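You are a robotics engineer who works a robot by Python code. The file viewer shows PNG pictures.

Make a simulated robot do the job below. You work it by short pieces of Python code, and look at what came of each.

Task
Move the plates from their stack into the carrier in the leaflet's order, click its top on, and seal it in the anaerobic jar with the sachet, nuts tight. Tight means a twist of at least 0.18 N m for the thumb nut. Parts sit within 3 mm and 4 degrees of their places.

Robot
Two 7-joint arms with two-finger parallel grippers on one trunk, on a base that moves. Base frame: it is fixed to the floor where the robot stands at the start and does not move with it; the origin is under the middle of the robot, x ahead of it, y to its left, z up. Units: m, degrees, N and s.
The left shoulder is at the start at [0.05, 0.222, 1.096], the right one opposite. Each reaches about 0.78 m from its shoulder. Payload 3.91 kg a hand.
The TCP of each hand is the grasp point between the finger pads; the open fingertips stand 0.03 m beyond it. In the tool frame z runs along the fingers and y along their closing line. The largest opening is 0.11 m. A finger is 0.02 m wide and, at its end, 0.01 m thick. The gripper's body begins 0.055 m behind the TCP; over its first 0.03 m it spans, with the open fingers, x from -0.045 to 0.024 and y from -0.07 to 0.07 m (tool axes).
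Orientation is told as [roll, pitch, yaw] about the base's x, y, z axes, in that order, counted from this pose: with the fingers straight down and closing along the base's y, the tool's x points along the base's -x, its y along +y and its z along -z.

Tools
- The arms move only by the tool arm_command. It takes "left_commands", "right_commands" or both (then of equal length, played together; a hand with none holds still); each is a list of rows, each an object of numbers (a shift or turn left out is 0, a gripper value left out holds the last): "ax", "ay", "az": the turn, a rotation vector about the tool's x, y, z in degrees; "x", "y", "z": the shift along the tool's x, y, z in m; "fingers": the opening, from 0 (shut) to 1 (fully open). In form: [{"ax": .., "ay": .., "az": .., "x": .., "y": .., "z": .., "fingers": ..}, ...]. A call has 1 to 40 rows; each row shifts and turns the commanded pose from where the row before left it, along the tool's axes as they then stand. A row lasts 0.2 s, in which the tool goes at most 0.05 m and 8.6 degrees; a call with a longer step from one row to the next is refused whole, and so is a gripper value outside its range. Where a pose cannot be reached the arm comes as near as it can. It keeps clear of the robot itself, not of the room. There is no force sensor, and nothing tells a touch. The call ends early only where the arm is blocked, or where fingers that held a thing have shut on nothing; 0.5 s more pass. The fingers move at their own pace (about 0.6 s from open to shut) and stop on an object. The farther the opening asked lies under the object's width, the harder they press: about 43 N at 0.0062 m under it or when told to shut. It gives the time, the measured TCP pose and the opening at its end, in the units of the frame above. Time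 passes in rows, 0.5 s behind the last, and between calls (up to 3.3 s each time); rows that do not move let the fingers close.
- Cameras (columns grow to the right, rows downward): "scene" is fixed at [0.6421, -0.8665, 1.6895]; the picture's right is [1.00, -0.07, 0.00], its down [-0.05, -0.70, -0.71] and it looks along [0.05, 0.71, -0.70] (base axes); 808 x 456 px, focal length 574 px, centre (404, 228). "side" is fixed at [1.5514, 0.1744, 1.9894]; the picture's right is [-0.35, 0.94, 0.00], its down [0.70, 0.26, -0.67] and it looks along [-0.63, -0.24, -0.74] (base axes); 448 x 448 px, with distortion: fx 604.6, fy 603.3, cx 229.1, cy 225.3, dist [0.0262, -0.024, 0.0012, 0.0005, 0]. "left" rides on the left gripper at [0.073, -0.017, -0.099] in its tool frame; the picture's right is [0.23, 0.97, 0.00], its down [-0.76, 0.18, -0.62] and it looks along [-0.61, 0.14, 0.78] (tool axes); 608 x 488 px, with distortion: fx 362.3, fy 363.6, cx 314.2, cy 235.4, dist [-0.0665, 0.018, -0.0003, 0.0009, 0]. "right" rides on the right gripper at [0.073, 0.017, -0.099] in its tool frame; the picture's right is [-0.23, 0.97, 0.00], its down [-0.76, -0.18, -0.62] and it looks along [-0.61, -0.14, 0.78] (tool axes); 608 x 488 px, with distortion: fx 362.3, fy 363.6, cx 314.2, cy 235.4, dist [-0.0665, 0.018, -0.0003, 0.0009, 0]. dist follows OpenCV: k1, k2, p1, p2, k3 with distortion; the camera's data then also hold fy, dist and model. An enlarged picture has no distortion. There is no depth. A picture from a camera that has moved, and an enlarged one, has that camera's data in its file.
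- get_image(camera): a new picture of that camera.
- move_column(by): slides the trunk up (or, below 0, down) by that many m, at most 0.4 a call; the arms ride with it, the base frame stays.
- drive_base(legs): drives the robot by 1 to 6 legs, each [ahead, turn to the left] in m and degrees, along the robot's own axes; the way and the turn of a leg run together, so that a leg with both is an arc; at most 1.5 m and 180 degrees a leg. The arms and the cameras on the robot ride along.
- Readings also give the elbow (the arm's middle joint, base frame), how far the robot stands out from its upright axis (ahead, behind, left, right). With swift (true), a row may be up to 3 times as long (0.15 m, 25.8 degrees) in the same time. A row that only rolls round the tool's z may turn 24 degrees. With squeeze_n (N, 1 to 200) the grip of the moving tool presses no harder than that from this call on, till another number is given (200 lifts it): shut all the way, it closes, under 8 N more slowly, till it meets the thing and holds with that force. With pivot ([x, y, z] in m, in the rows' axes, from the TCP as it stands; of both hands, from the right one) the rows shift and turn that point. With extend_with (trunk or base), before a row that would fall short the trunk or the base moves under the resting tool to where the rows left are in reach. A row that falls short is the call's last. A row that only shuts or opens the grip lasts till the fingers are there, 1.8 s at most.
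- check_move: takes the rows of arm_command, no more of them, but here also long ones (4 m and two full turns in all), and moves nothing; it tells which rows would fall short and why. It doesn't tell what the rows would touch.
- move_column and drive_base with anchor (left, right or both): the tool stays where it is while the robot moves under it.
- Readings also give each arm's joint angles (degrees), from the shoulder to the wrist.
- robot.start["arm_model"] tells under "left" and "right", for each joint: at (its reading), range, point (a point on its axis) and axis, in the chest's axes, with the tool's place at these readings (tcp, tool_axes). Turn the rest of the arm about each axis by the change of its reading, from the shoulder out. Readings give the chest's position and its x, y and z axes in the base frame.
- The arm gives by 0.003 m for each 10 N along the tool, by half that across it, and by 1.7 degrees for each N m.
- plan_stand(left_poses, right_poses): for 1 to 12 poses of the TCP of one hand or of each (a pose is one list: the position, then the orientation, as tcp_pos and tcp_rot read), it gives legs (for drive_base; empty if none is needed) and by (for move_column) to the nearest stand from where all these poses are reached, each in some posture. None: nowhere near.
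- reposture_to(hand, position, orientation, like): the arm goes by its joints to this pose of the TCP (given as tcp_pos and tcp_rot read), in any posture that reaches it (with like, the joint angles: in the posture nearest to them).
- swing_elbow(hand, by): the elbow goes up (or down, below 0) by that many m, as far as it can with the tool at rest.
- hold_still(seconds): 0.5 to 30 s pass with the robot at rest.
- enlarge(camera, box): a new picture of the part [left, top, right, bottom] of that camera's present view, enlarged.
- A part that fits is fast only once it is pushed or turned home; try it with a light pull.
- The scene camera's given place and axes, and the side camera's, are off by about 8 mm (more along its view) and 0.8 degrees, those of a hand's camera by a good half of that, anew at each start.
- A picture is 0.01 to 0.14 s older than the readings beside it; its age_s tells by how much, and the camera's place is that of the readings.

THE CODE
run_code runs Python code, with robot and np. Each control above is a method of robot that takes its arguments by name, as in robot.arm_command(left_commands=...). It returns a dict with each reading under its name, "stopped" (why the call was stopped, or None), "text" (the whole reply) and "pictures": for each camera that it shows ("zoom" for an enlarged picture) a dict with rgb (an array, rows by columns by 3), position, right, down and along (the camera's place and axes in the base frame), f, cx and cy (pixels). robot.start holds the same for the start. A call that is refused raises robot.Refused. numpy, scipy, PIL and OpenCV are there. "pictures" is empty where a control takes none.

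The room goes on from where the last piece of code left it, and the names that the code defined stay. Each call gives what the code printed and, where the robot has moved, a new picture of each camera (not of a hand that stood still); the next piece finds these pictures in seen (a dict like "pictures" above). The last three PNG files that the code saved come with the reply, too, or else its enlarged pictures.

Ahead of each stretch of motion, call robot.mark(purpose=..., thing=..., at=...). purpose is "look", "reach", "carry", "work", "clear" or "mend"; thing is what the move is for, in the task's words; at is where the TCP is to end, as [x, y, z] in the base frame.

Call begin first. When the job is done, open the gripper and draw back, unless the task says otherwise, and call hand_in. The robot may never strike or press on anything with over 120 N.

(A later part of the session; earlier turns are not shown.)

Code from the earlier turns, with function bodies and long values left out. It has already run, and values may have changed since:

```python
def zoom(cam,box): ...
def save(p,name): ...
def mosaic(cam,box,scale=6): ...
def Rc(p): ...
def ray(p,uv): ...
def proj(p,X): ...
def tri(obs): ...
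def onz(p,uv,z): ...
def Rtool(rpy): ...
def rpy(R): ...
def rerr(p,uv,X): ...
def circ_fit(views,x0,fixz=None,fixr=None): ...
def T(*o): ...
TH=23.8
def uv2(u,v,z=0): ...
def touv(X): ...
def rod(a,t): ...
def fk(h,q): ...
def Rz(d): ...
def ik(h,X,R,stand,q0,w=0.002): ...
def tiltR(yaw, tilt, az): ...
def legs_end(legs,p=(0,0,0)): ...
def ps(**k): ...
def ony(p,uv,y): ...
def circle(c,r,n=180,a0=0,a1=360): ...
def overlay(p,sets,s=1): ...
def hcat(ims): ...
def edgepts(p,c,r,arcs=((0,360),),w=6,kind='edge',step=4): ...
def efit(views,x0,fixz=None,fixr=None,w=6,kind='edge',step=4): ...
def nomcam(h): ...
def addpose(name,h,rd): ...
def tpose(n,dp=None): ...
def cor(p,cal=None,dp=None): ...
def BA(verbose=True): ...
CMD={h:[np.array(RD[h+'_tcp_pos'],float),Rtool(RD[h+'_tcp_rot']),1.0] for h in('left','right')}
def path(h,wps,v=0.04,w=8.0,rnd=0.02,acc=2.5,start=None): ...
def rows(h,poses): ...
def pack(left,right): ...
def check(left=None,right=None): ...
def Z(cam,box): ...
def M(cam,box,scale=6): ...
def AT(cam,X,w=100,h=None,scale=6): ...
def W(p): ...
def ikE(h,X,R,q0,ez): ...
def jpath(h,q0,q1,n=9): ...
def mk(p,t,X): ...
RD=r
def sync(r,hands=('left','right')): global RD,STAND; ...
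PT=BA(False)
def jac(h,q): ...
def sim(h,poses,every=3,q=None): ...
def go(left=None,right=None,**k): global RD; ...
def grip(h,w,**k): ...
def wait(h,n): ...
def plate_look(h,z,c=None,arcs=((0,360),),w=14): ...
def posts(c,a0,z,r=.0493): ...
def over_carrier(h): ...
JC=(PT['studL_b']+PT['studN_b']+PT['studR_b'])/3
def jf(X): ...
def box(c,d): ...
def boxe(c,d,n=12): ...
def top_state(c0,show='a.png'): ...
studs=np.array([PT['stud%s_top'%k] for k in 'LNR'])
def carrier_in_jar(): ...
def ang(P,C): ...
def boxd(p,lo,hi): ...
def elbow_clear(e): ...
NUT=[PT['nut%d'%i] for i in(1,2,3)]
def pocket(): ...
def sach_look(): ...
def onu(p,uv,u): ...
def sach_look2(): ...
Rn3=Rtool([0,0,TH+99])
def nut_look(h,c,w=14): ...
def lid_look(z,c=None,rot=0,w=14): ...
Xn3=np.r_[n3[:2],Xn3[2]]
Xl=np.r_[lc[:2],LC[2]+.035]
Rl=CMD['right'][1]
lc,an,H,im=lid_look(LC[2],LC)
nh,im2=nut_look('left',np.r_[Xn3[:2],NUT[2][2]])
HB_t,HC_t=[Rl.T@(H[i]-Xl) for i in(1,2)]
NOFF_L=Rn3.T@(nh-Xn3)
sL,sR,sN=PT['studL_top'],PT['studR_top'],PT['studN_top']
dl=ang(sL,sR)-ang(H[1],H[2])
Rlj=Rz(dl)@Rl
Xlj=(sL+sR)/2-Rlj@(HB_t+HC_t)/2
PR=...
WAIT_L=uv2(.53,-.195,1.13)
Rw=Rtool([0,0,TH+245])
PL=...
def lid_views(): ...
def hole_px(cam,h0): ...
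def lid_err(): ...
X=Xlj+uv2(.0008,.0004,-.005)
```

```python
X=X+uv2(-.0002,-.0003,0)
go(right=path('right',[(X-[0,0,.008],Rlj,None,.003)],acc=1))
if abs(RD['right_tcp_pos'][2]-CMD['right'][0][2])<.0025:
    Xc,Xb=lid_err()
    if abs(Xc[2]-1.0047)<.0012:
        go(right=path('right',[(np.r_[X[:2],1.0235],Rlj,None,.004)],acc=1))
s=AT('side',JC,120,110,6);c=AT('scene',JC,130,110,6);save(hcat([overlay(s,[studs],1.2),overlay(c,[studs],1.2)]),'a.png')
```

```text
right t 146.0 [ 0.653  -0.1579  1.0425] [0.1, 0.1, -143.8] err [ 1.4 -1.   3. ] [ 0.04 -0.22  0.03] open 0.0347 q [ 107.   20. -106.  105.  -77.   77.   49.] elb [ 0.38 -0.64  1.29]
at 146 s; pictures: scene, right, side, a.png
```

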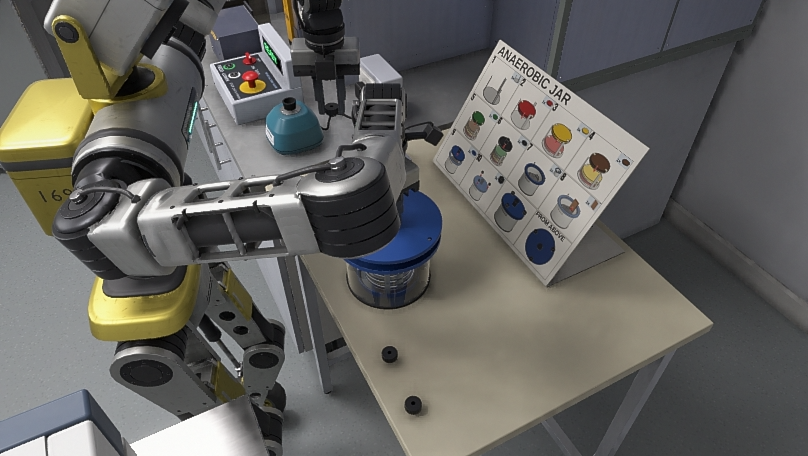

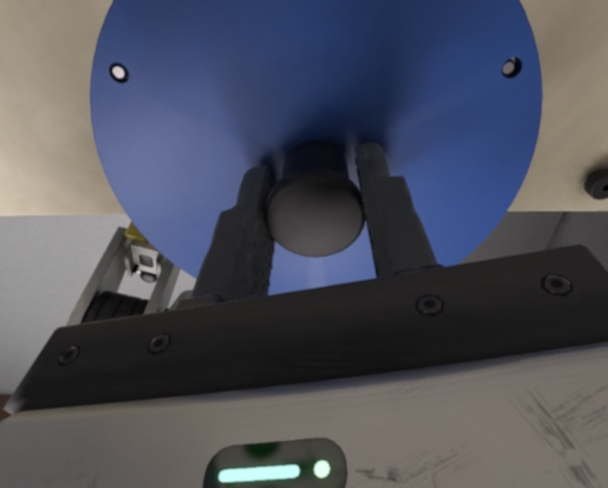

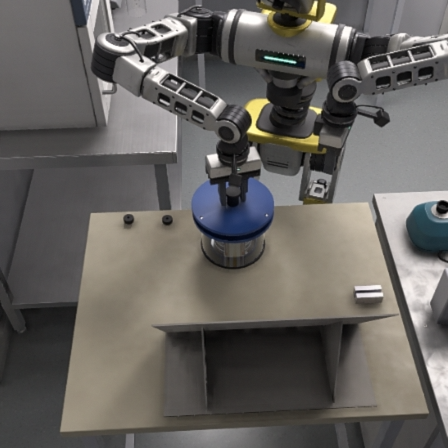

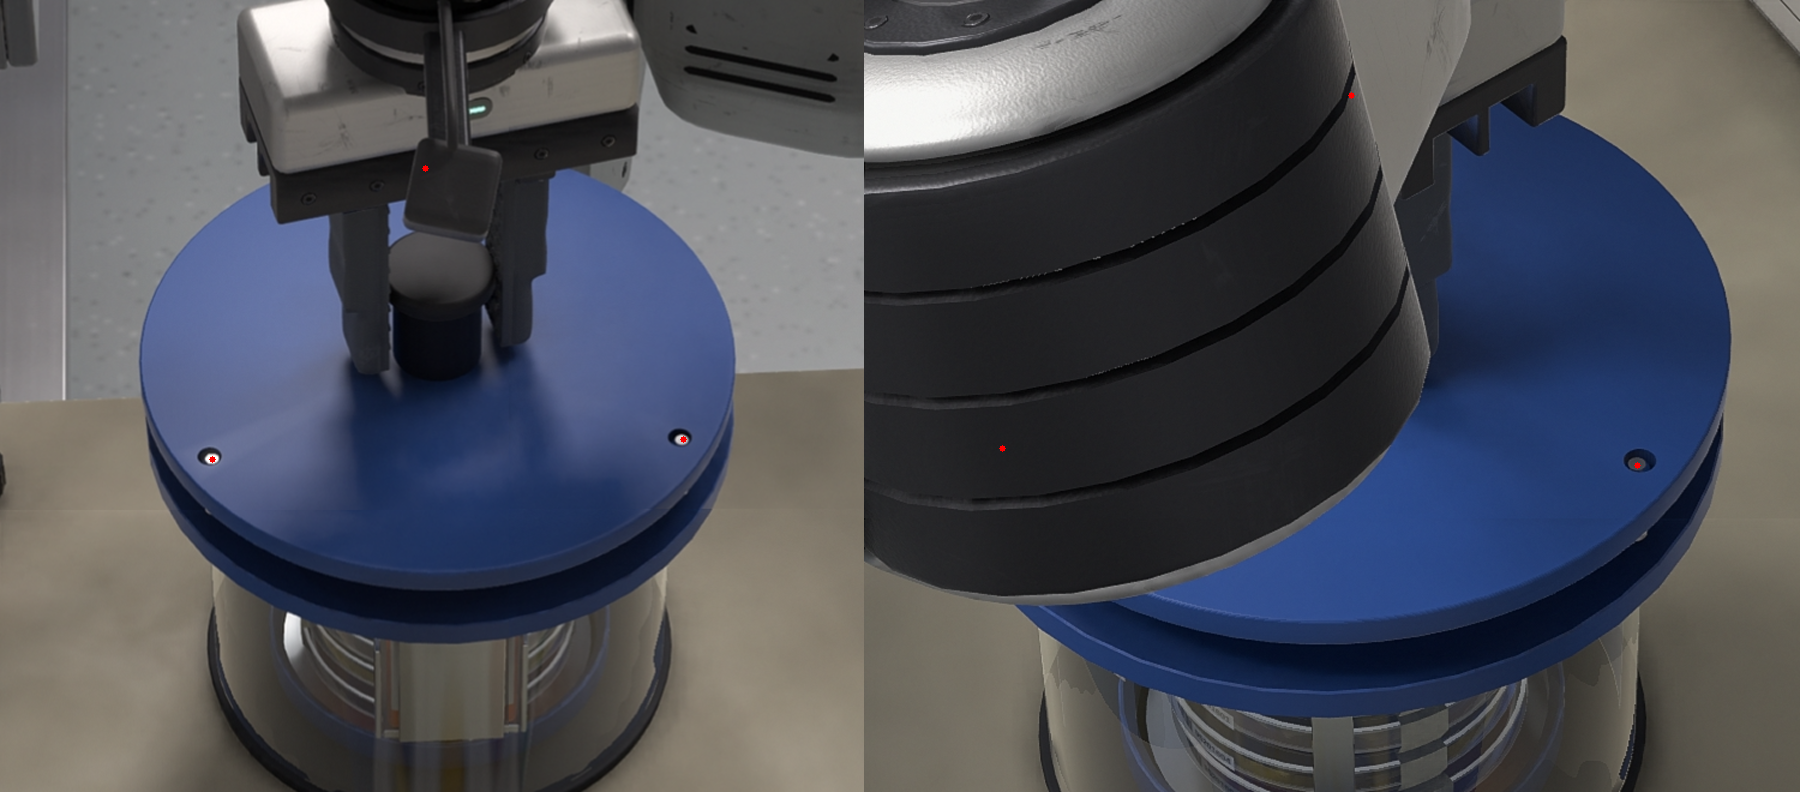

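```python
X=X+uv2(0,.0002,0)
go(right=path('right',[(np.r_[X[:2],1.0225],Rlj,None,.004)],acc=1))
s=AT('side',JC,120,110,6);c=AT('scene',JC,130,110,6)
f=efit([(s,[(120,165),(245,290)]),(c,[(5,50)])],[*JC[:2],.990,.0938],fixr=.0938,w=6,step=2);print(f,jf(f[0][:3]))
save(hcat([overlay(s,[studs],1.2),overlay(c,[studs],1.2)]),'a.png')
```

```text
right t 147.7 [ 0.6521 -0.1574  1.0246] [-0.1, 0.0, -143.6] err [ 0.6 -0.7  2.1] [ 0.14 -0.02  0.23] open 0.0347 q [ 105.   19. -107.  105.  -79.   75.   50.] elb [ 0.38 -0.64  1.28]
(array([ 0.6523, -0.1577,  0.9889,  0.0938]), 0.01, 68) [  0.7  -0.7 988.9]
at 148 s; pictures: scene, right, side, a.png
```

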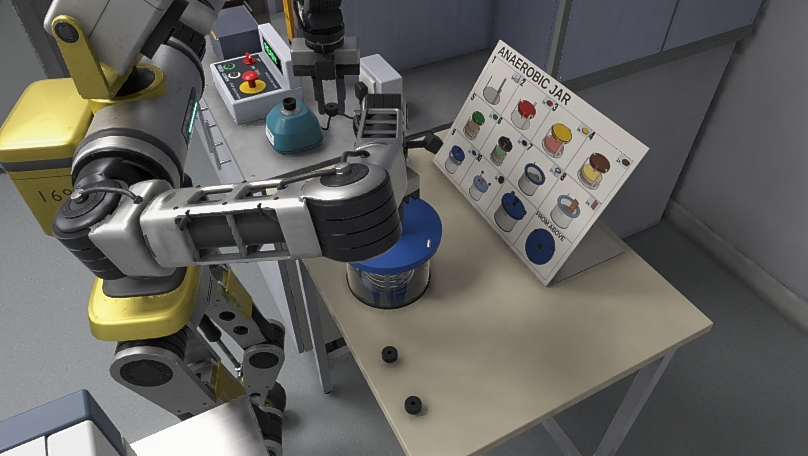

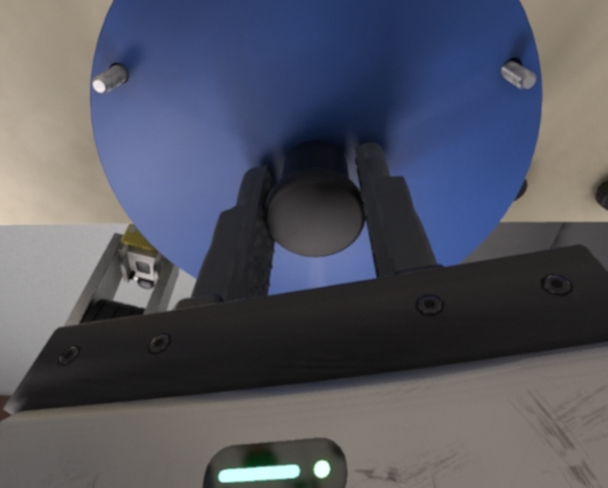

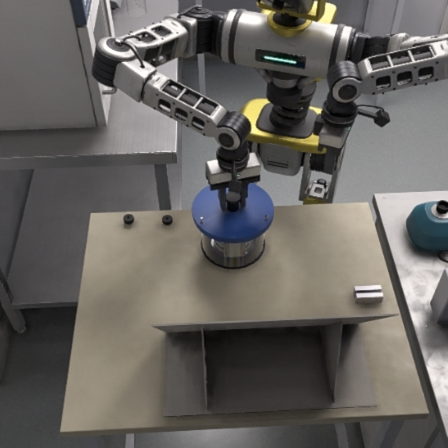

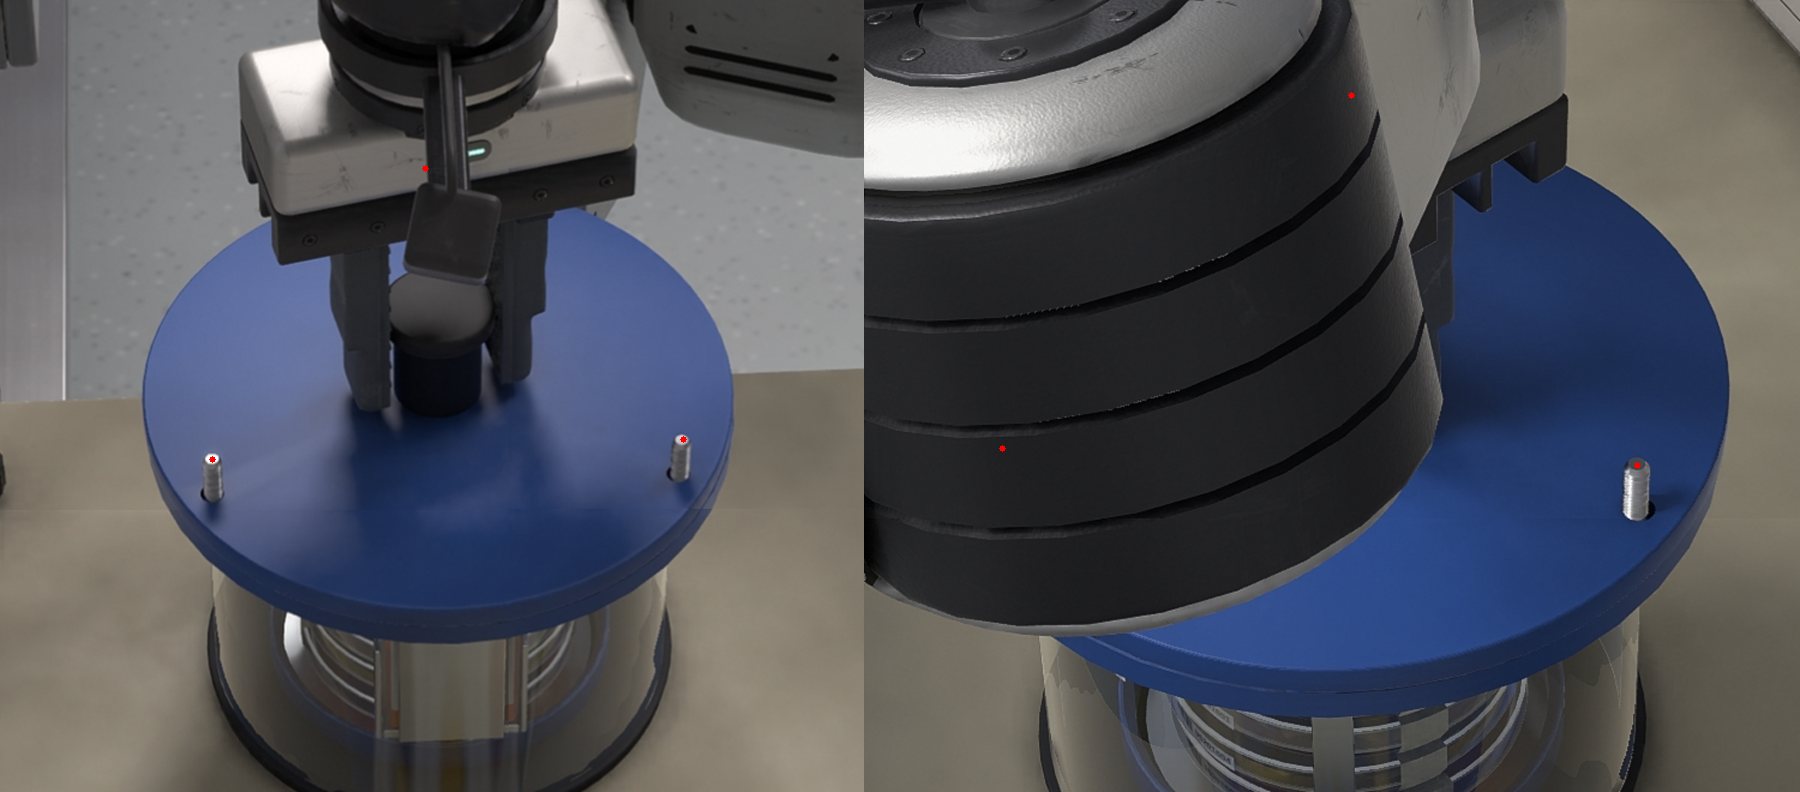

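```python
ZL=.9895
mk('clear','jar lid',np.r_[X[:2],1.08])
go(right=[(np.r_[X[:2],1.024],Rlj,0),(np.r_[X[:2],1.024],Rlj,.05/.11)])
Rn2=Rtool([0,0,TH+24]);Xn2=np.r_[NUT[1][:2],NUT[1][2]+.018]
PR=path('right',[(np.r_[X[:2],1.07],Rlj,.05,.025),(uv2(.50,-.50,1.085),Rtool([0,0,TH-95]),.04),(np.r_[Xn2[:2],1.03]+uv2(.005,-.01),Rtool([0,0,TH-15])),(Xn2+[0,0,.06],Rn2),(Xn2+[0,0,.02],Rn2,.04,.02)])
RsL=Rtool([0,0,TH+250]);NH=.0183
XsL=sL+[0,0,.006+NH]-RsL@NOFF_L
PL=wait('left',14)+path('left',[(XsL+[0,0,.03],RsL),(XsL,RsL,None,.012)])
q=sim('right',PR,4);sim('left',PL,8);print(elbow_clear(W(fk('right',q)[2][3])));check(left=PL,right=PR)
```

```text
right t 148.8 [ 0.6521 -0.1574  1.0246] [-0.1, 0.0, -143.6] err [ 0.6 -0.7  0.6] [ 0.14 -0.02  0.23] open 0.0495 q [ 105.   19. -107.  105.  -79.   75.   50.] elb [ 0.38 -0.64  1.29]
0 [ 0.533 -0.406  1.029] [ 105.   19. -107.  105.  -78.   76.   49.] elbow [ 0.384 -0.644  1.287] wrist [ 0.533 -0.406  1.219]
4 [ 0.526 -0.425  1.073] [ 109.   24. -102.  107.  -74.   81.   32.] elbow [ 0.365 -0.661  1.303] wrist [ 0.526 -0.425  1.263]
8 [ 0.512 -0.465  1.079] [ 108.   32. -100.  111.  -76.   84.   -2.] elbow [ 0.336 -0.693  1.294] wrist [ 0.512 -0.465  1.269]
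12 [ 0.498 -0.504  1.081] [107.  40. -99. 114. -77.  87. -37.] elbow [ 0.305 -0.718  1.283] wrist [ 0.498 -0.504  1.271]
16 [ 0.482 -0.534  1.061] [104.  47. -99. 117. -81.  87. -72.] elbow [ 0.277 -0.738  1.265] wrist [ 0.482 -0.534  1.251]
20 [ 0.466 -0.565  1.039] [ 101.   54. -100.  120.  -85.   86. -107.] elbow [ 0.247 -0.752  1.249] wrist [ 0.466 -0.565  1.229]
24 [ 0.457 -0.573  0.996] [  96.   56. -103.  121.  -91.   81. -139.] elbow [ 0.239 -0.757  1.231] wrist [ 0.457 -0.573  1.186]
28 [ 0.454 -0.567  0.931] [  89.   54. -108.  119. -100.   74. -158.] elbow [ 0.25  -0.753  1.206] wrist [ 0.454 -0.567  1.121]
30 [ 0.454 -0.567  0.915] [  87.   53. -109.  118. -102.   72. -157.] elbow [ 0.253 -0.752  1.199] wrist [ 0.454 -0.567  1.105]
0 [ 0.53  -0.195  1.13 ] [ 140.   47. -121.  130.  -60.   77.  155.] elbow [0.514 0.088 1.374] wrist [ 0.53  -0.195  1.32 ]
8 [ 0.53  -0.195  1.13 ] [ 140.   47. -121.  130.  -60.   77.  155.] elbow [0.514 0.088 1.374] wrist [ 0.53  -0.195  1.32 ]
16 [ 0.55  -0.257  1.106] [ 133.   34. -121.  120.  -61.   71.  159.] elbow [0.542 0.019 1.381] wrist [ 0.55  -0.257  1.296]
22 [ 0.575 -0.334  1.046] [ 121.   18. -122.  105.  -64.   64.  163.] elbow [ 0.569 -0.071  1.355] wrist [ 0.575 -0.334  1.236]
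0.047829001075164926
31 rows; every row is in reach
at 149 s; pictures: scene, right, side
```

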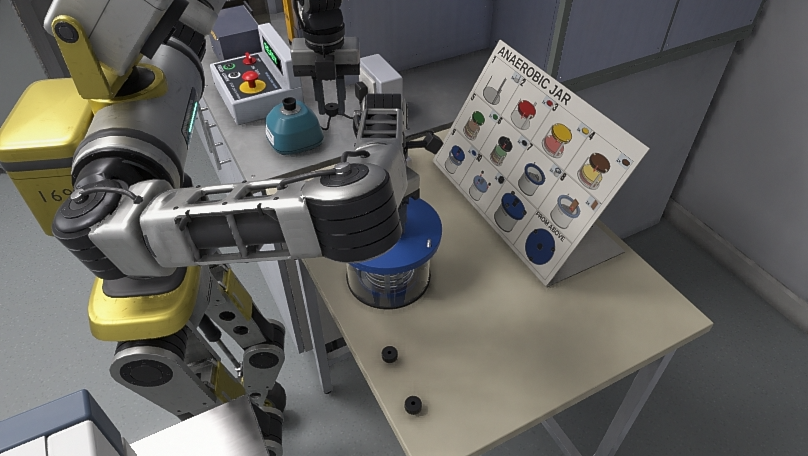

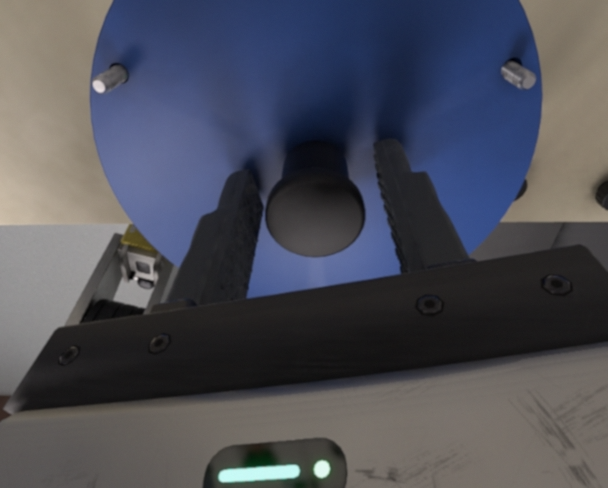

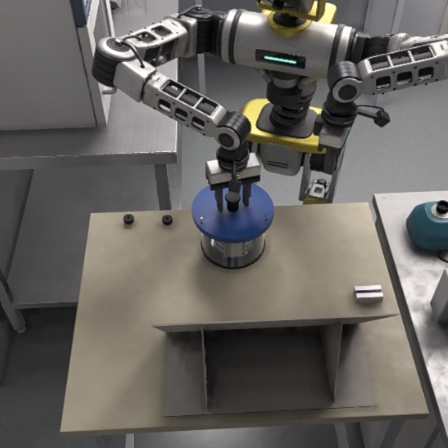

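```python
RsL=Rtool([0,0,TH+248]);XsL=sL+[0,0,.006+NH]-RsL@NOFF_L
PL=wait('left',18)+path('left',[(XsL+[0,0,.03],RsL),(XsL,RsL,None,.012)])
mk('carry','thumb nut',XsL)
go(left=PL,right=PR)
def nut_views(h,off,stud,sc=3):
    X,R=CMD[h][:2];nt=X+R@off
    sets=[circle(nt,.013,36),circle(nt-[0,0,.0125],.013,36),np.vstack([circle(stud,.003,12),circle(np.r_[stud[:2],ZL],.003,12)]),circle(np.r_[LIDC[:2],ZL-.0005],.0938,360)]
    a=AT(h,nt-[0,0,.015],101,130,6);s=AT('side',stud+[0,0,.008],36,44,6);c=AT('scene',stud+[0,0,.008],40,44,6)
    save(hcat([overlay(a,sets),overlay(s,sets,sc),overlay(c,sets,sc)]),'a.png');return a,s,c
LIDC=f[0][:3]
a,s,c=nut_views('left',NOFF_L,sL)
```

```text
left t 155.5 [ 0.6613 -0.0756  1.0466] [0.1, -0.1, -88.4] err [ 0.6 -1.7  0.2] [-0.1 -0.1 -0.2] open 0.024 q [ 121.   18. -122.  105.  -64.   64.  161.] elb [ 0.57 -0.07  1.35]
right t 155.5 [ 0.6451 -0.3354  0.9164] [-0.3, -0.2, 47.9] err [0.5 0.5 1.2] [-0.05 -0.36  0.1 ] open 0.0406 q [  87.   53. -110.  118. -102.   72. -157.] elb [ 0.25 -0.75  1.2 ]
at 155 s; pictures: scene, right, left, side, a.png
```

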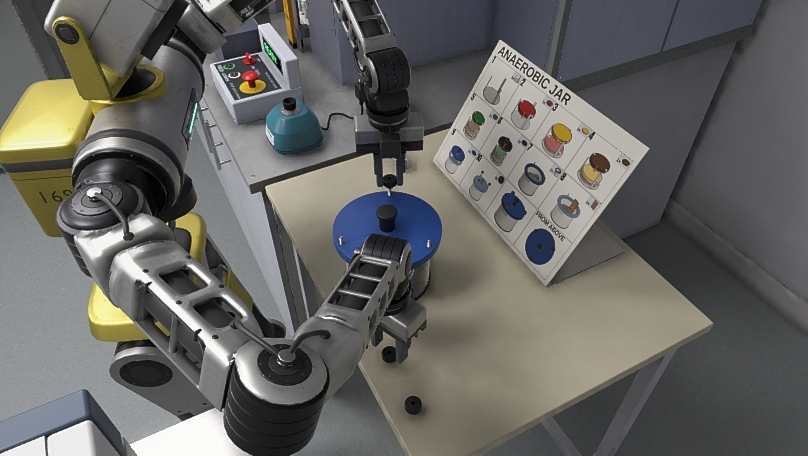

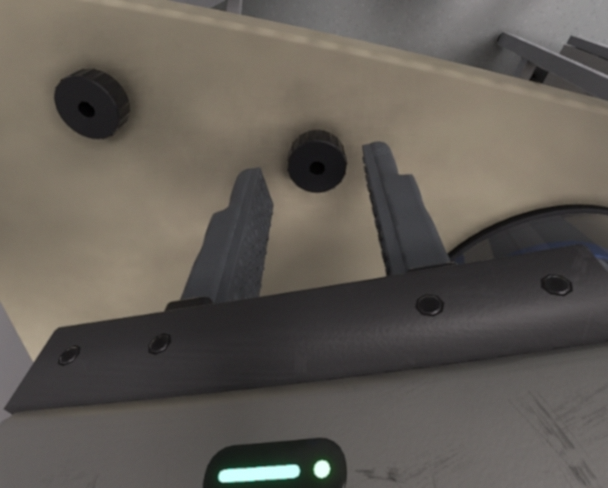

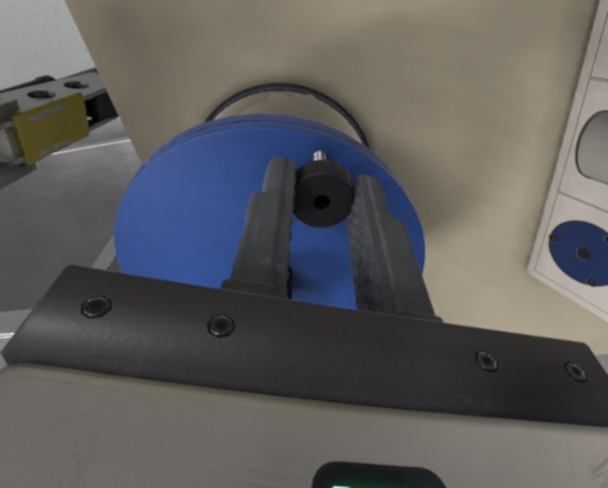

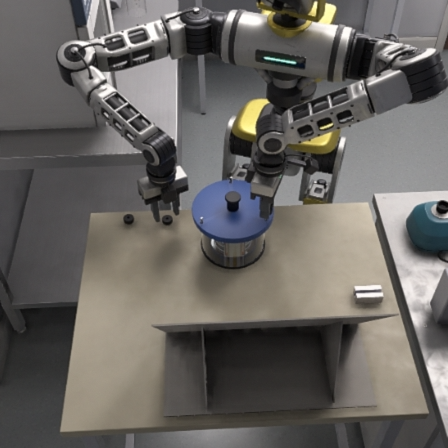

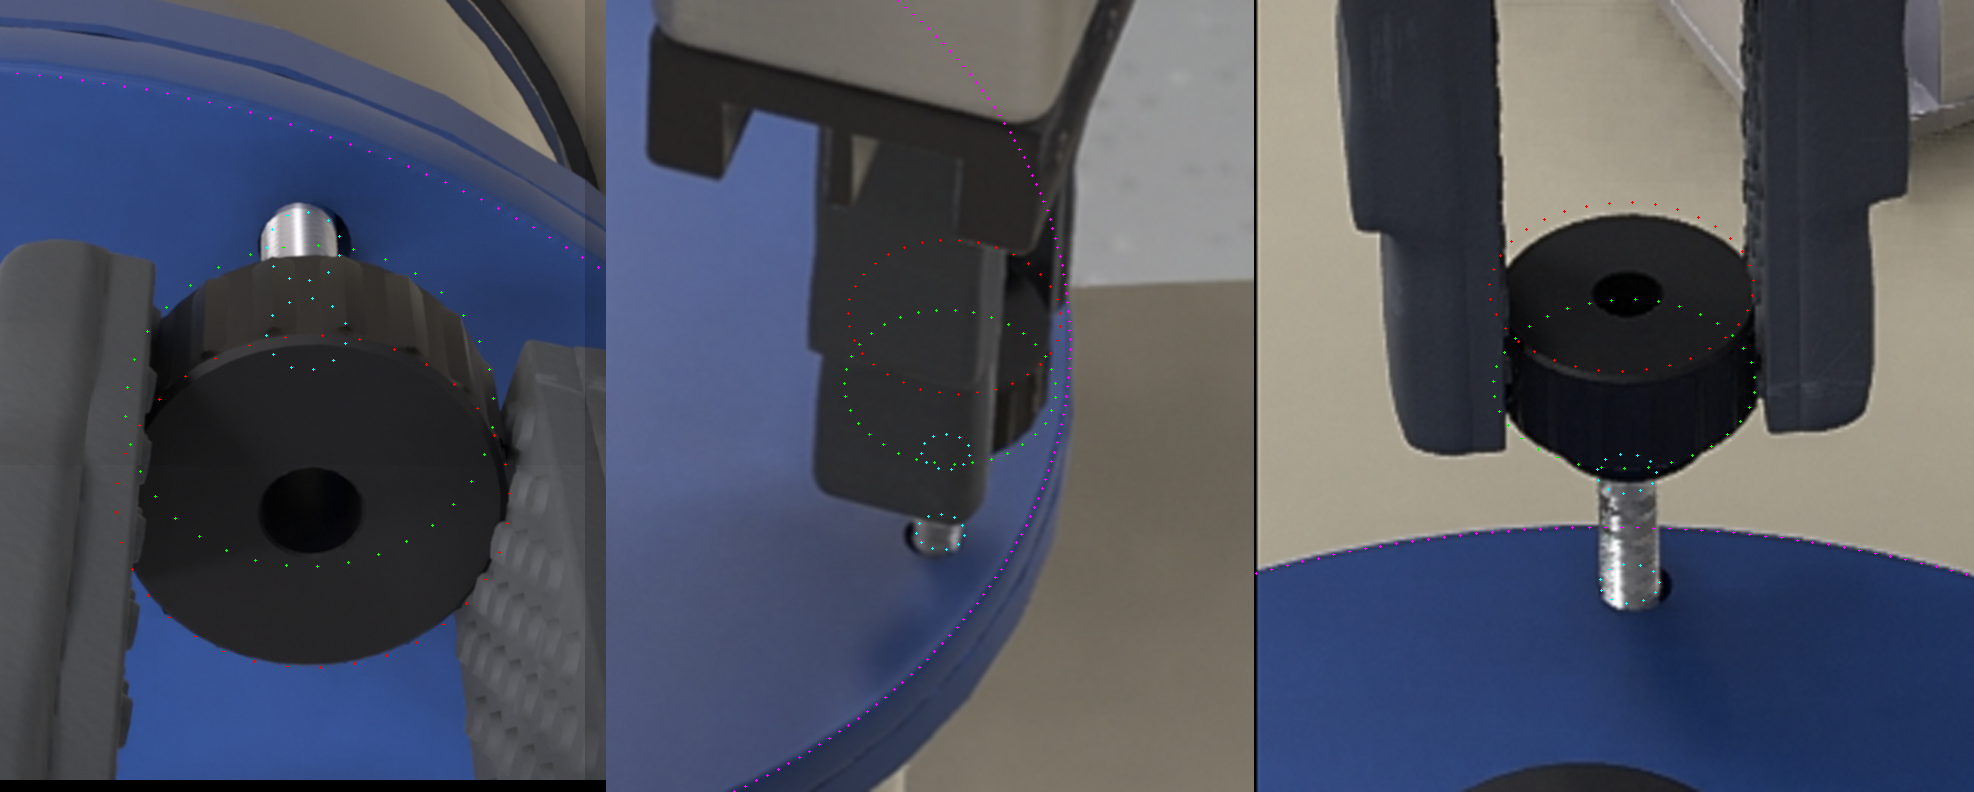

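```python
XL=XsL+[-.00045,.0007,-.005]
go(left=path('left',[(XL,RsL,None,.003)],acc=1))
a,s,c=nut_views('left',NOFF_L,sL)
```

```text
left t 156.6 [ 0.66   -0.0745  1.0418] [0.0, -0.2, -88.4] err [-0.2 -1.3  0.4] [-0.2  -0.01 -0.2 ] open 0.024 q [ 120.   18. -122.  105.  -65.   63.  161.] elb [ 0.57 -0.07  1.36]
at 157 s; pictures: scene, left, side, a.png
```

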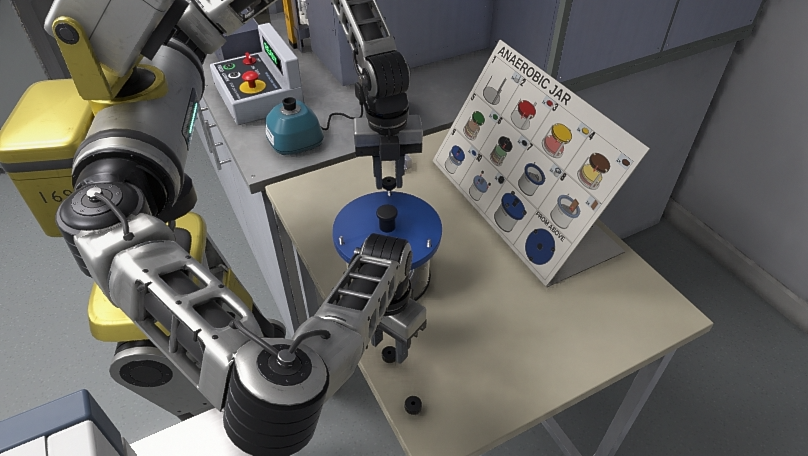

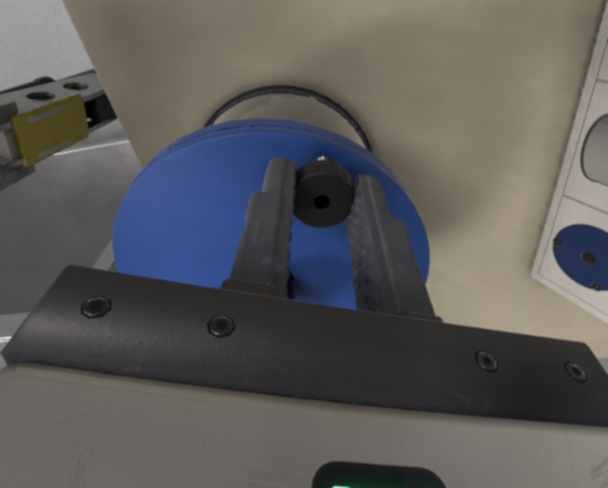

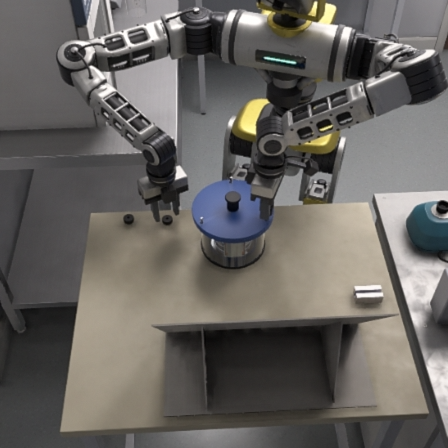

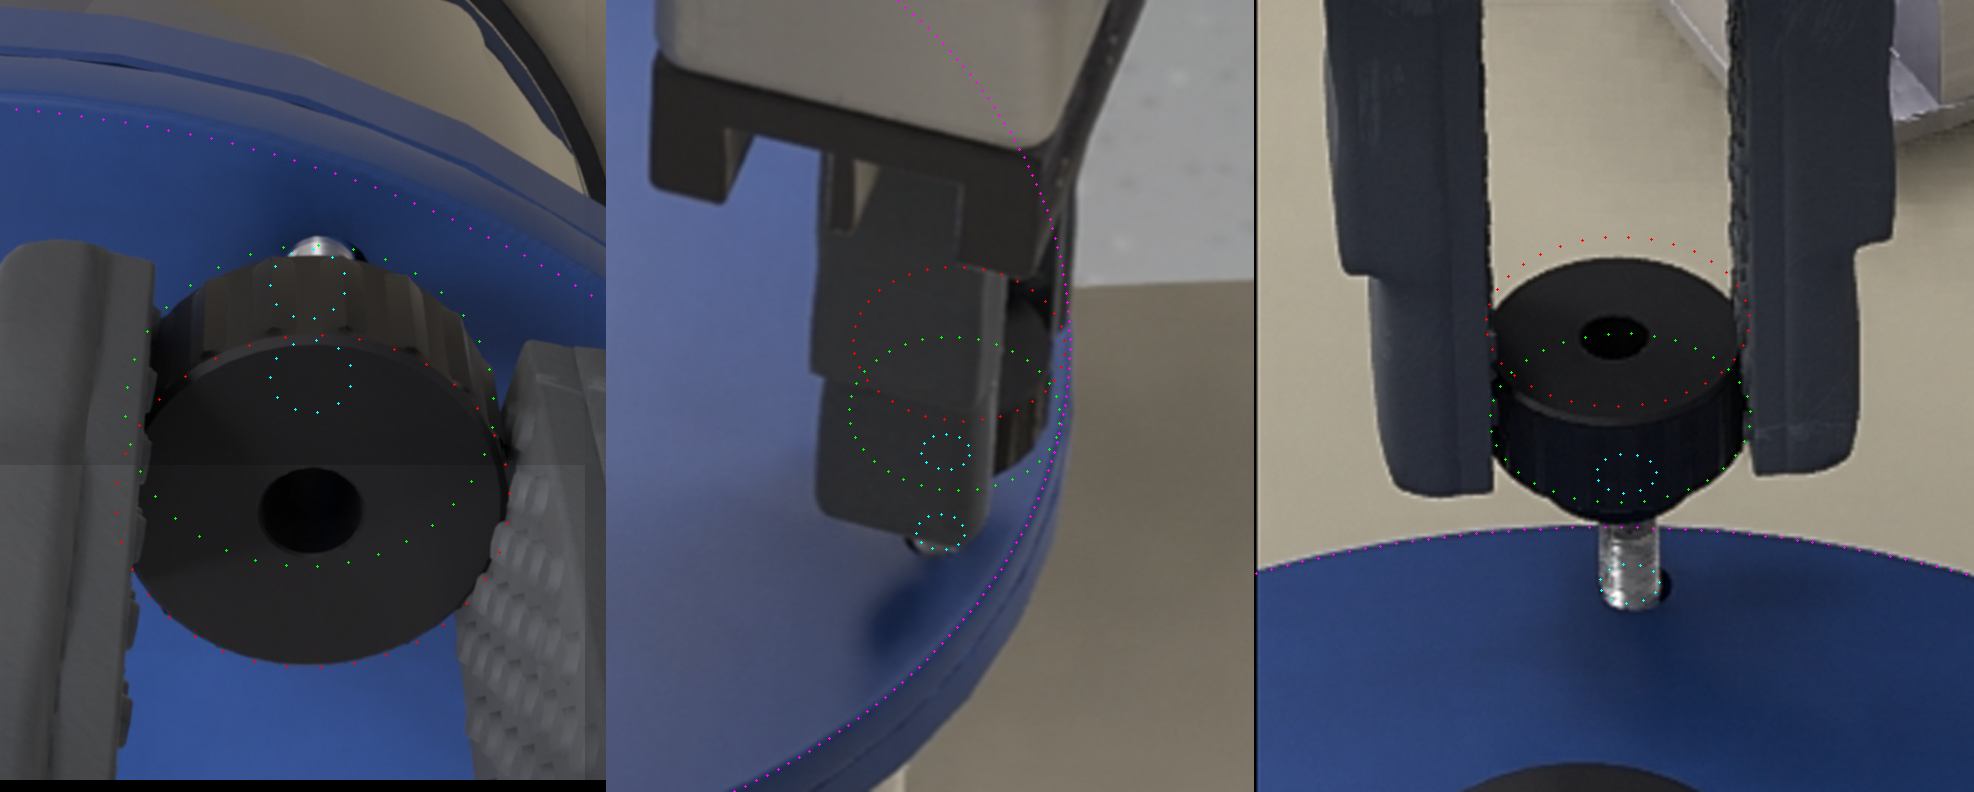

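```python
XL=XL+[.0007,.0009,-.0004]
go(left=[(XL,RsL,0)])
a,s,c=nut_views('left',NOFF_L,sL)
```

```text
left t 157.3 [ 0.6611 -0.0715  1.0411] [0.0, -0.2, -88.4] err [0.2 0.8 0.1] [-0.2  -0.01 -0.2 ] open 0.024 q [ 120.   18. -123.  105.  -65.   63.  161.] elb [ 0.57 -0.07  1.35]
at 157 s; pictures: scene, side, a.png
```

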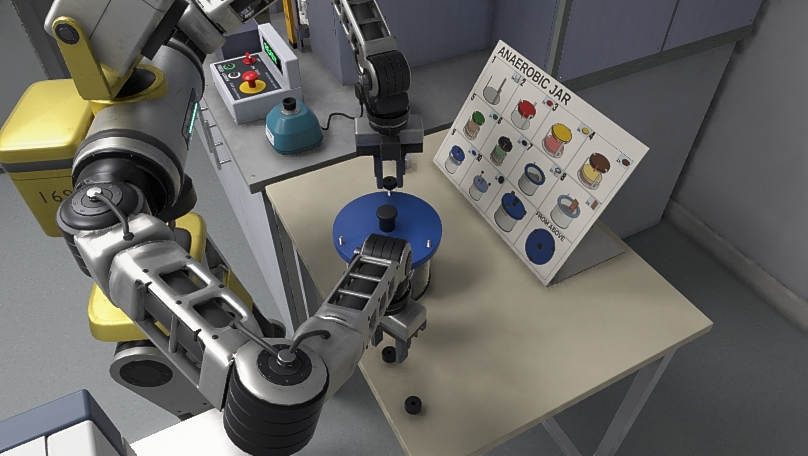

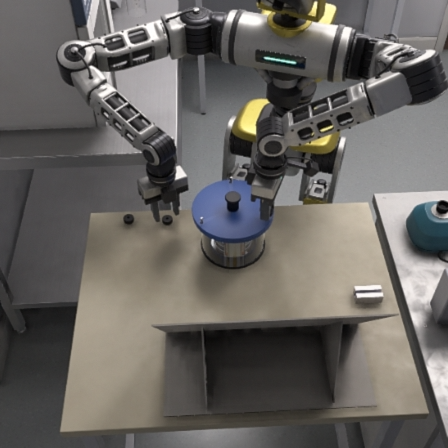

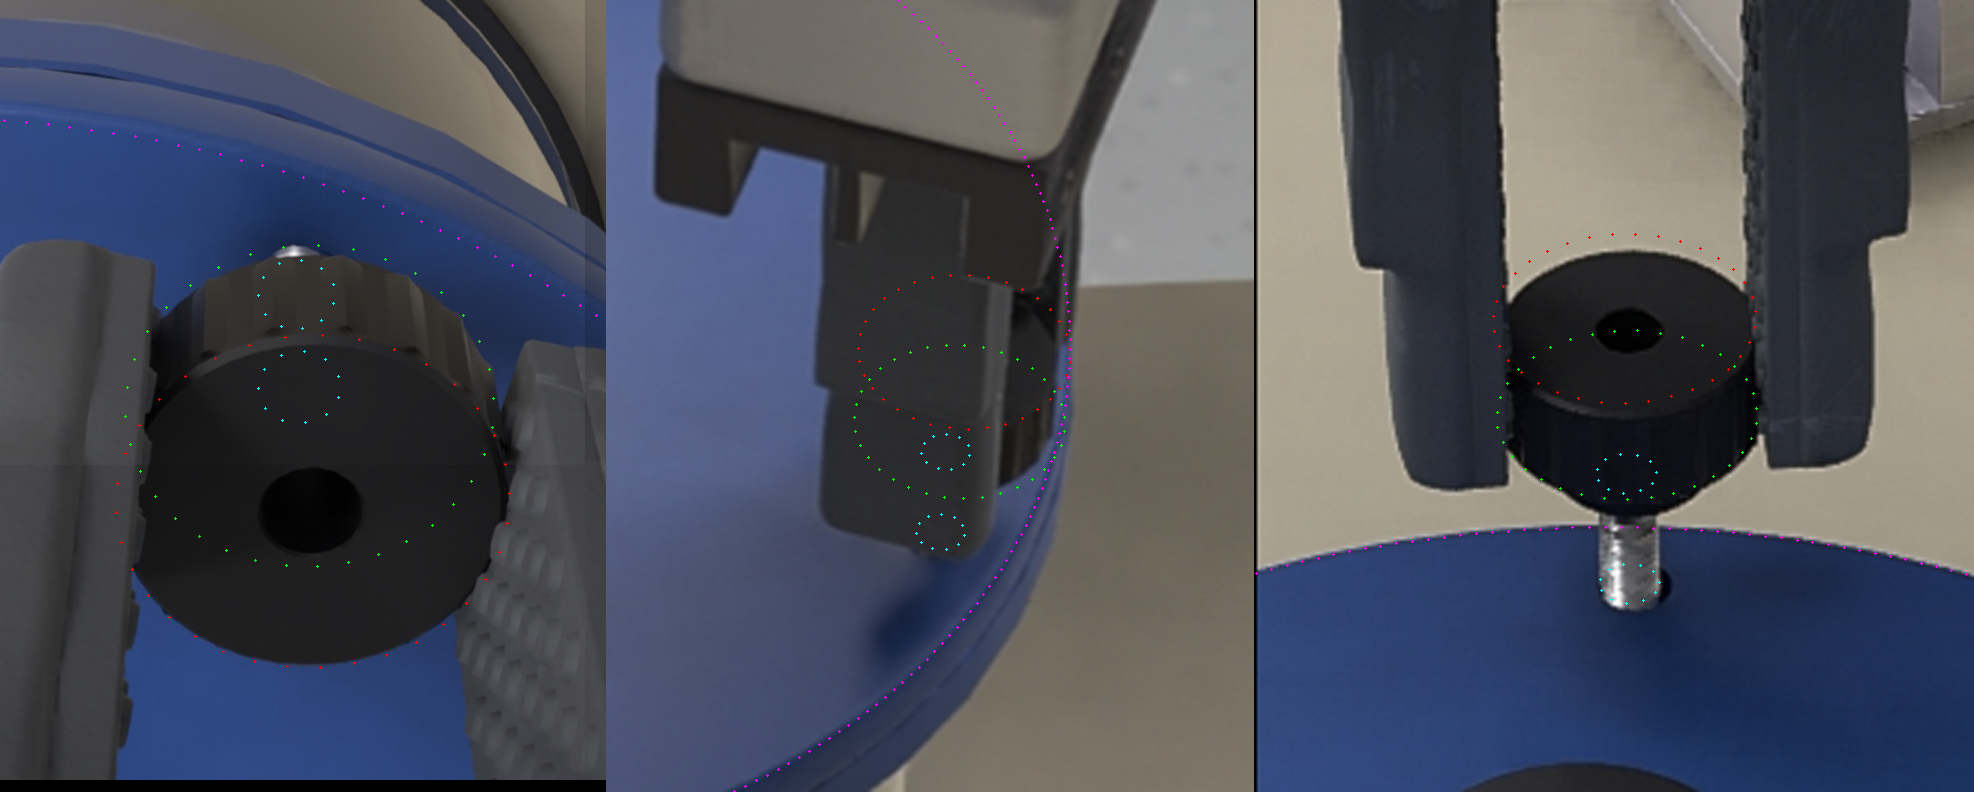

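```python
XL=XL+[-.0003,-.0001,-.004]
go(left=path('left',[(XL,RsL,None,.002)],acc=1))
a,s,c=nut_views('left',NOFF_L,sL)
def nut_z(stud,zg,cam='scene',w=10):
    c=AT(cam,np.r_[stud[:2],zg],24,24,6);f=efit([(c,[(0,360)])],[*stud[:2],zg,.0034],fixz=zg,fixr=.0034,w=w,step=10)
    o,d=ray(cor(c),proj(cor(c),f[0][:3])[0]);t=((stud-o)[:2]@d[:2])/(d[:2]@d[:2]);X=o+t*d
    print('nut top z %.4f, bottom above lid %.1f mm, sideways %.1f mm'%(X[2],(X[2]-NH-ZL)*1000,np.linalg.norm((X-stud)[:2])*1000),f[1:]);return X[2]
nut_z(sL,XL[2]-.018)
```

```text
left t 158.6 [ 0.6607 -0.0725  1.0367] [0.0, -0.3, -88.2] err [ 0.1 -0.1 -0.3] [-0.3  -0.01 -0.  ] open 0.024 q [ 120.   18. -123.  106.  -66.   63.  161.] elb [ 0.57 -0.07  1.35]
nut top z 1.0187, bottom above lid 10.9 mm, sideways 0.6 mm (0.1, 37)
at 159 s; pictures: scene, left, side, a.png
```

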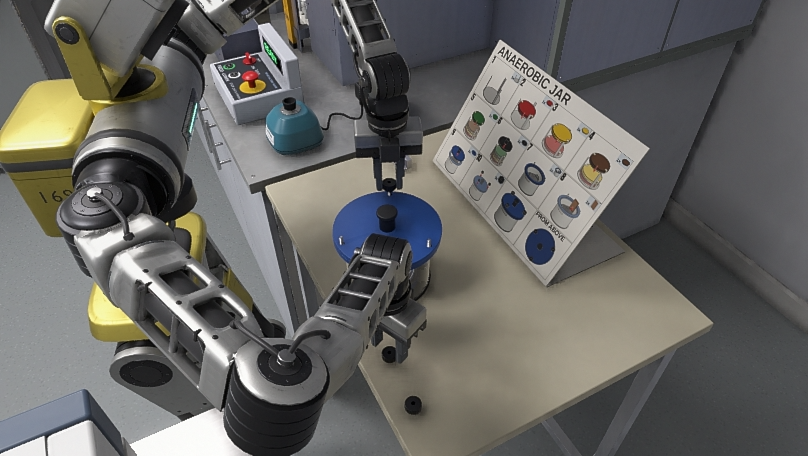

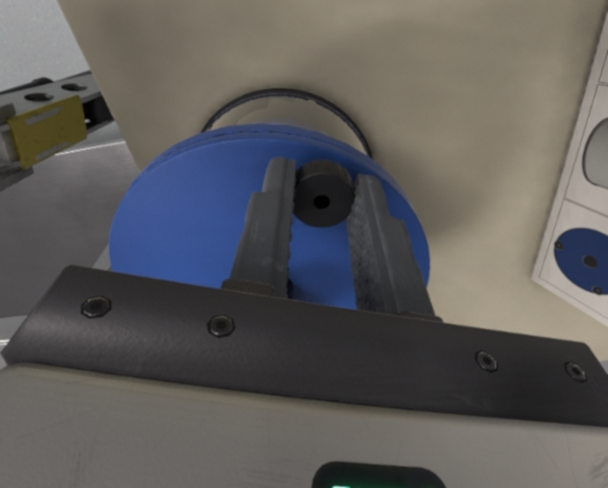

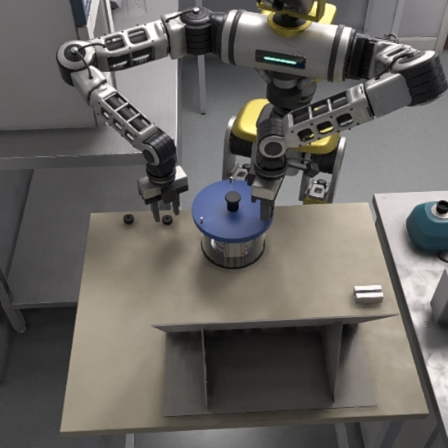

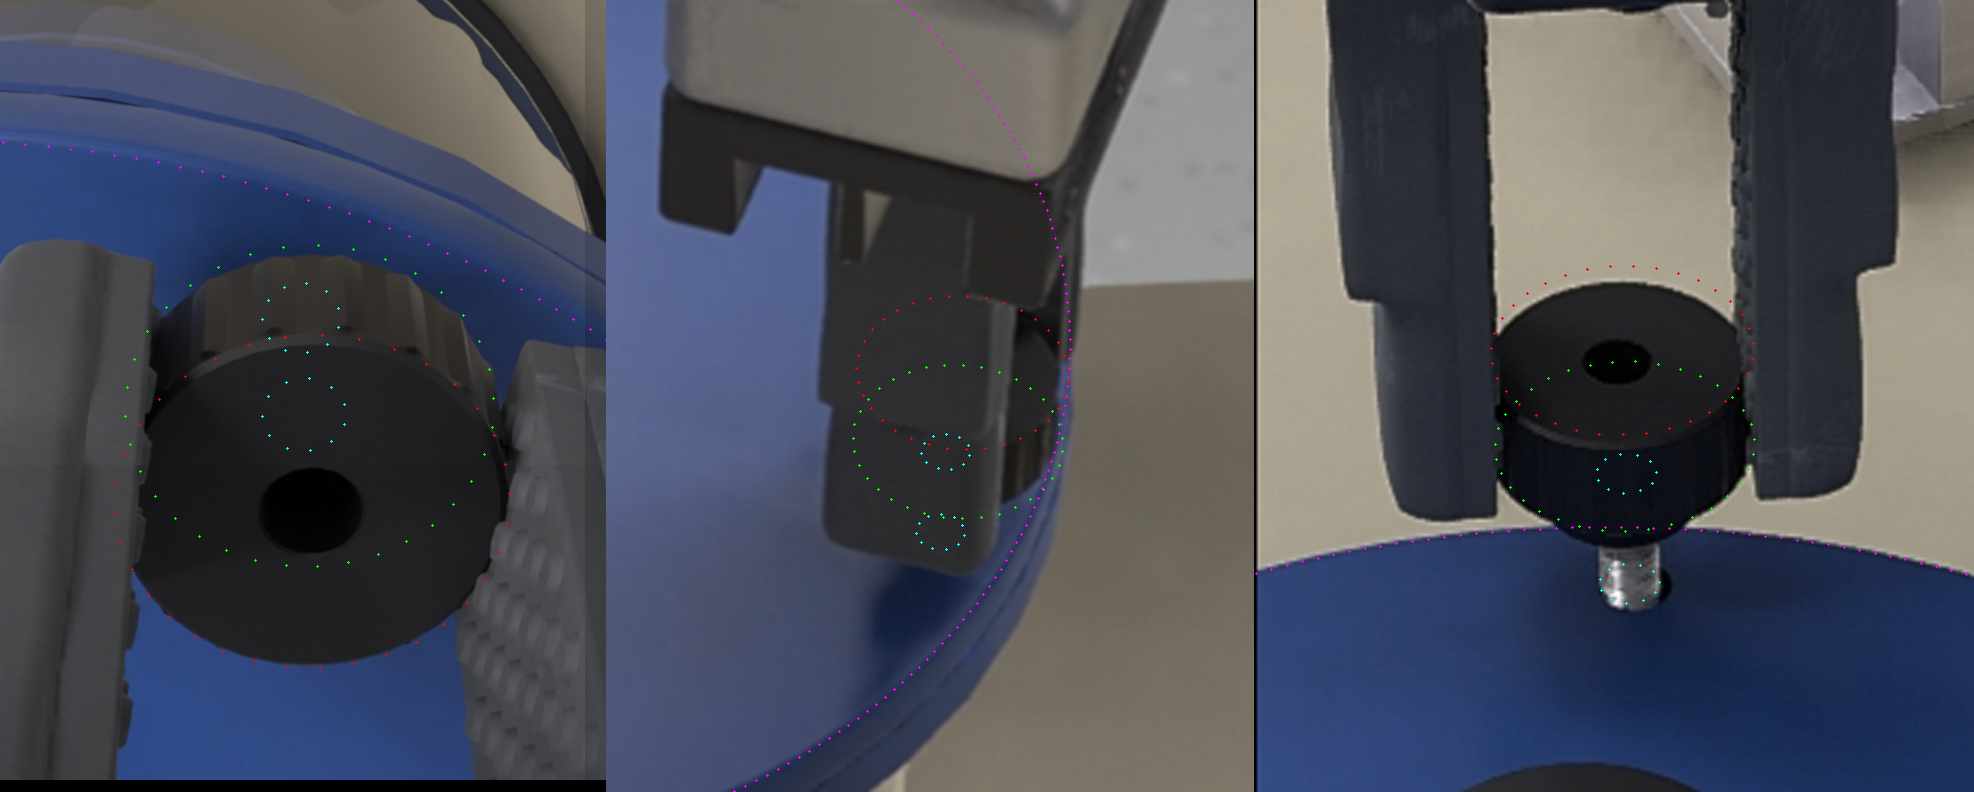

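```python
XL=XL+[.0002,-.0003,-.005]
go(left=path('left',[(XL,RsL,None,.0025)],acc=1))
z=nut_z(sL,XL[2]-.017,w=14)
if z-(XL[2]-.018)<.0006:
    XL=XL+[0,0,-.004];go(left=path('left',[(XL,RsL,None,.002)],acc=1));z=nut_z(sL,XL[2]-.017,w=14)
print(XL[2]-.018)
a,s,c=nut_views('left',NOFF_L,sL)
```

```text
left t 159.7 [ 0.6612 -0.0739  1.0329] [0.0, -0.2, -88.2] err [ 0.4 -1.2  0.9] [-0.2  -0.01 -0.  ] open 0.024 q [ 120.   18. -123.  105.  -66.   62.  161.] elb [ 0.58 -0.07  1.35]
nut top z 1.0140, bottom above lid 6.2 mm, sideways 0.0 mm (0.07, 37)
left t 160.5 [ 0.6587 -0.0735  1.0295] [0.1, -0.2, -88.2] err [-2.1 -0.8  1.5] [-0.2  -0.11  0.  ] open 0.024 q [ 119.   18. -123.  106.  -66.   62.  162.] elb [ 0.58 -0.07  1.35]
nut top z 1.0114, bottom above lid 3.6 mm, sideways 0.5 mm (0.01, 37)
1.0100435810408612
at 161 s; pictures: scene, left, side, a.png
```

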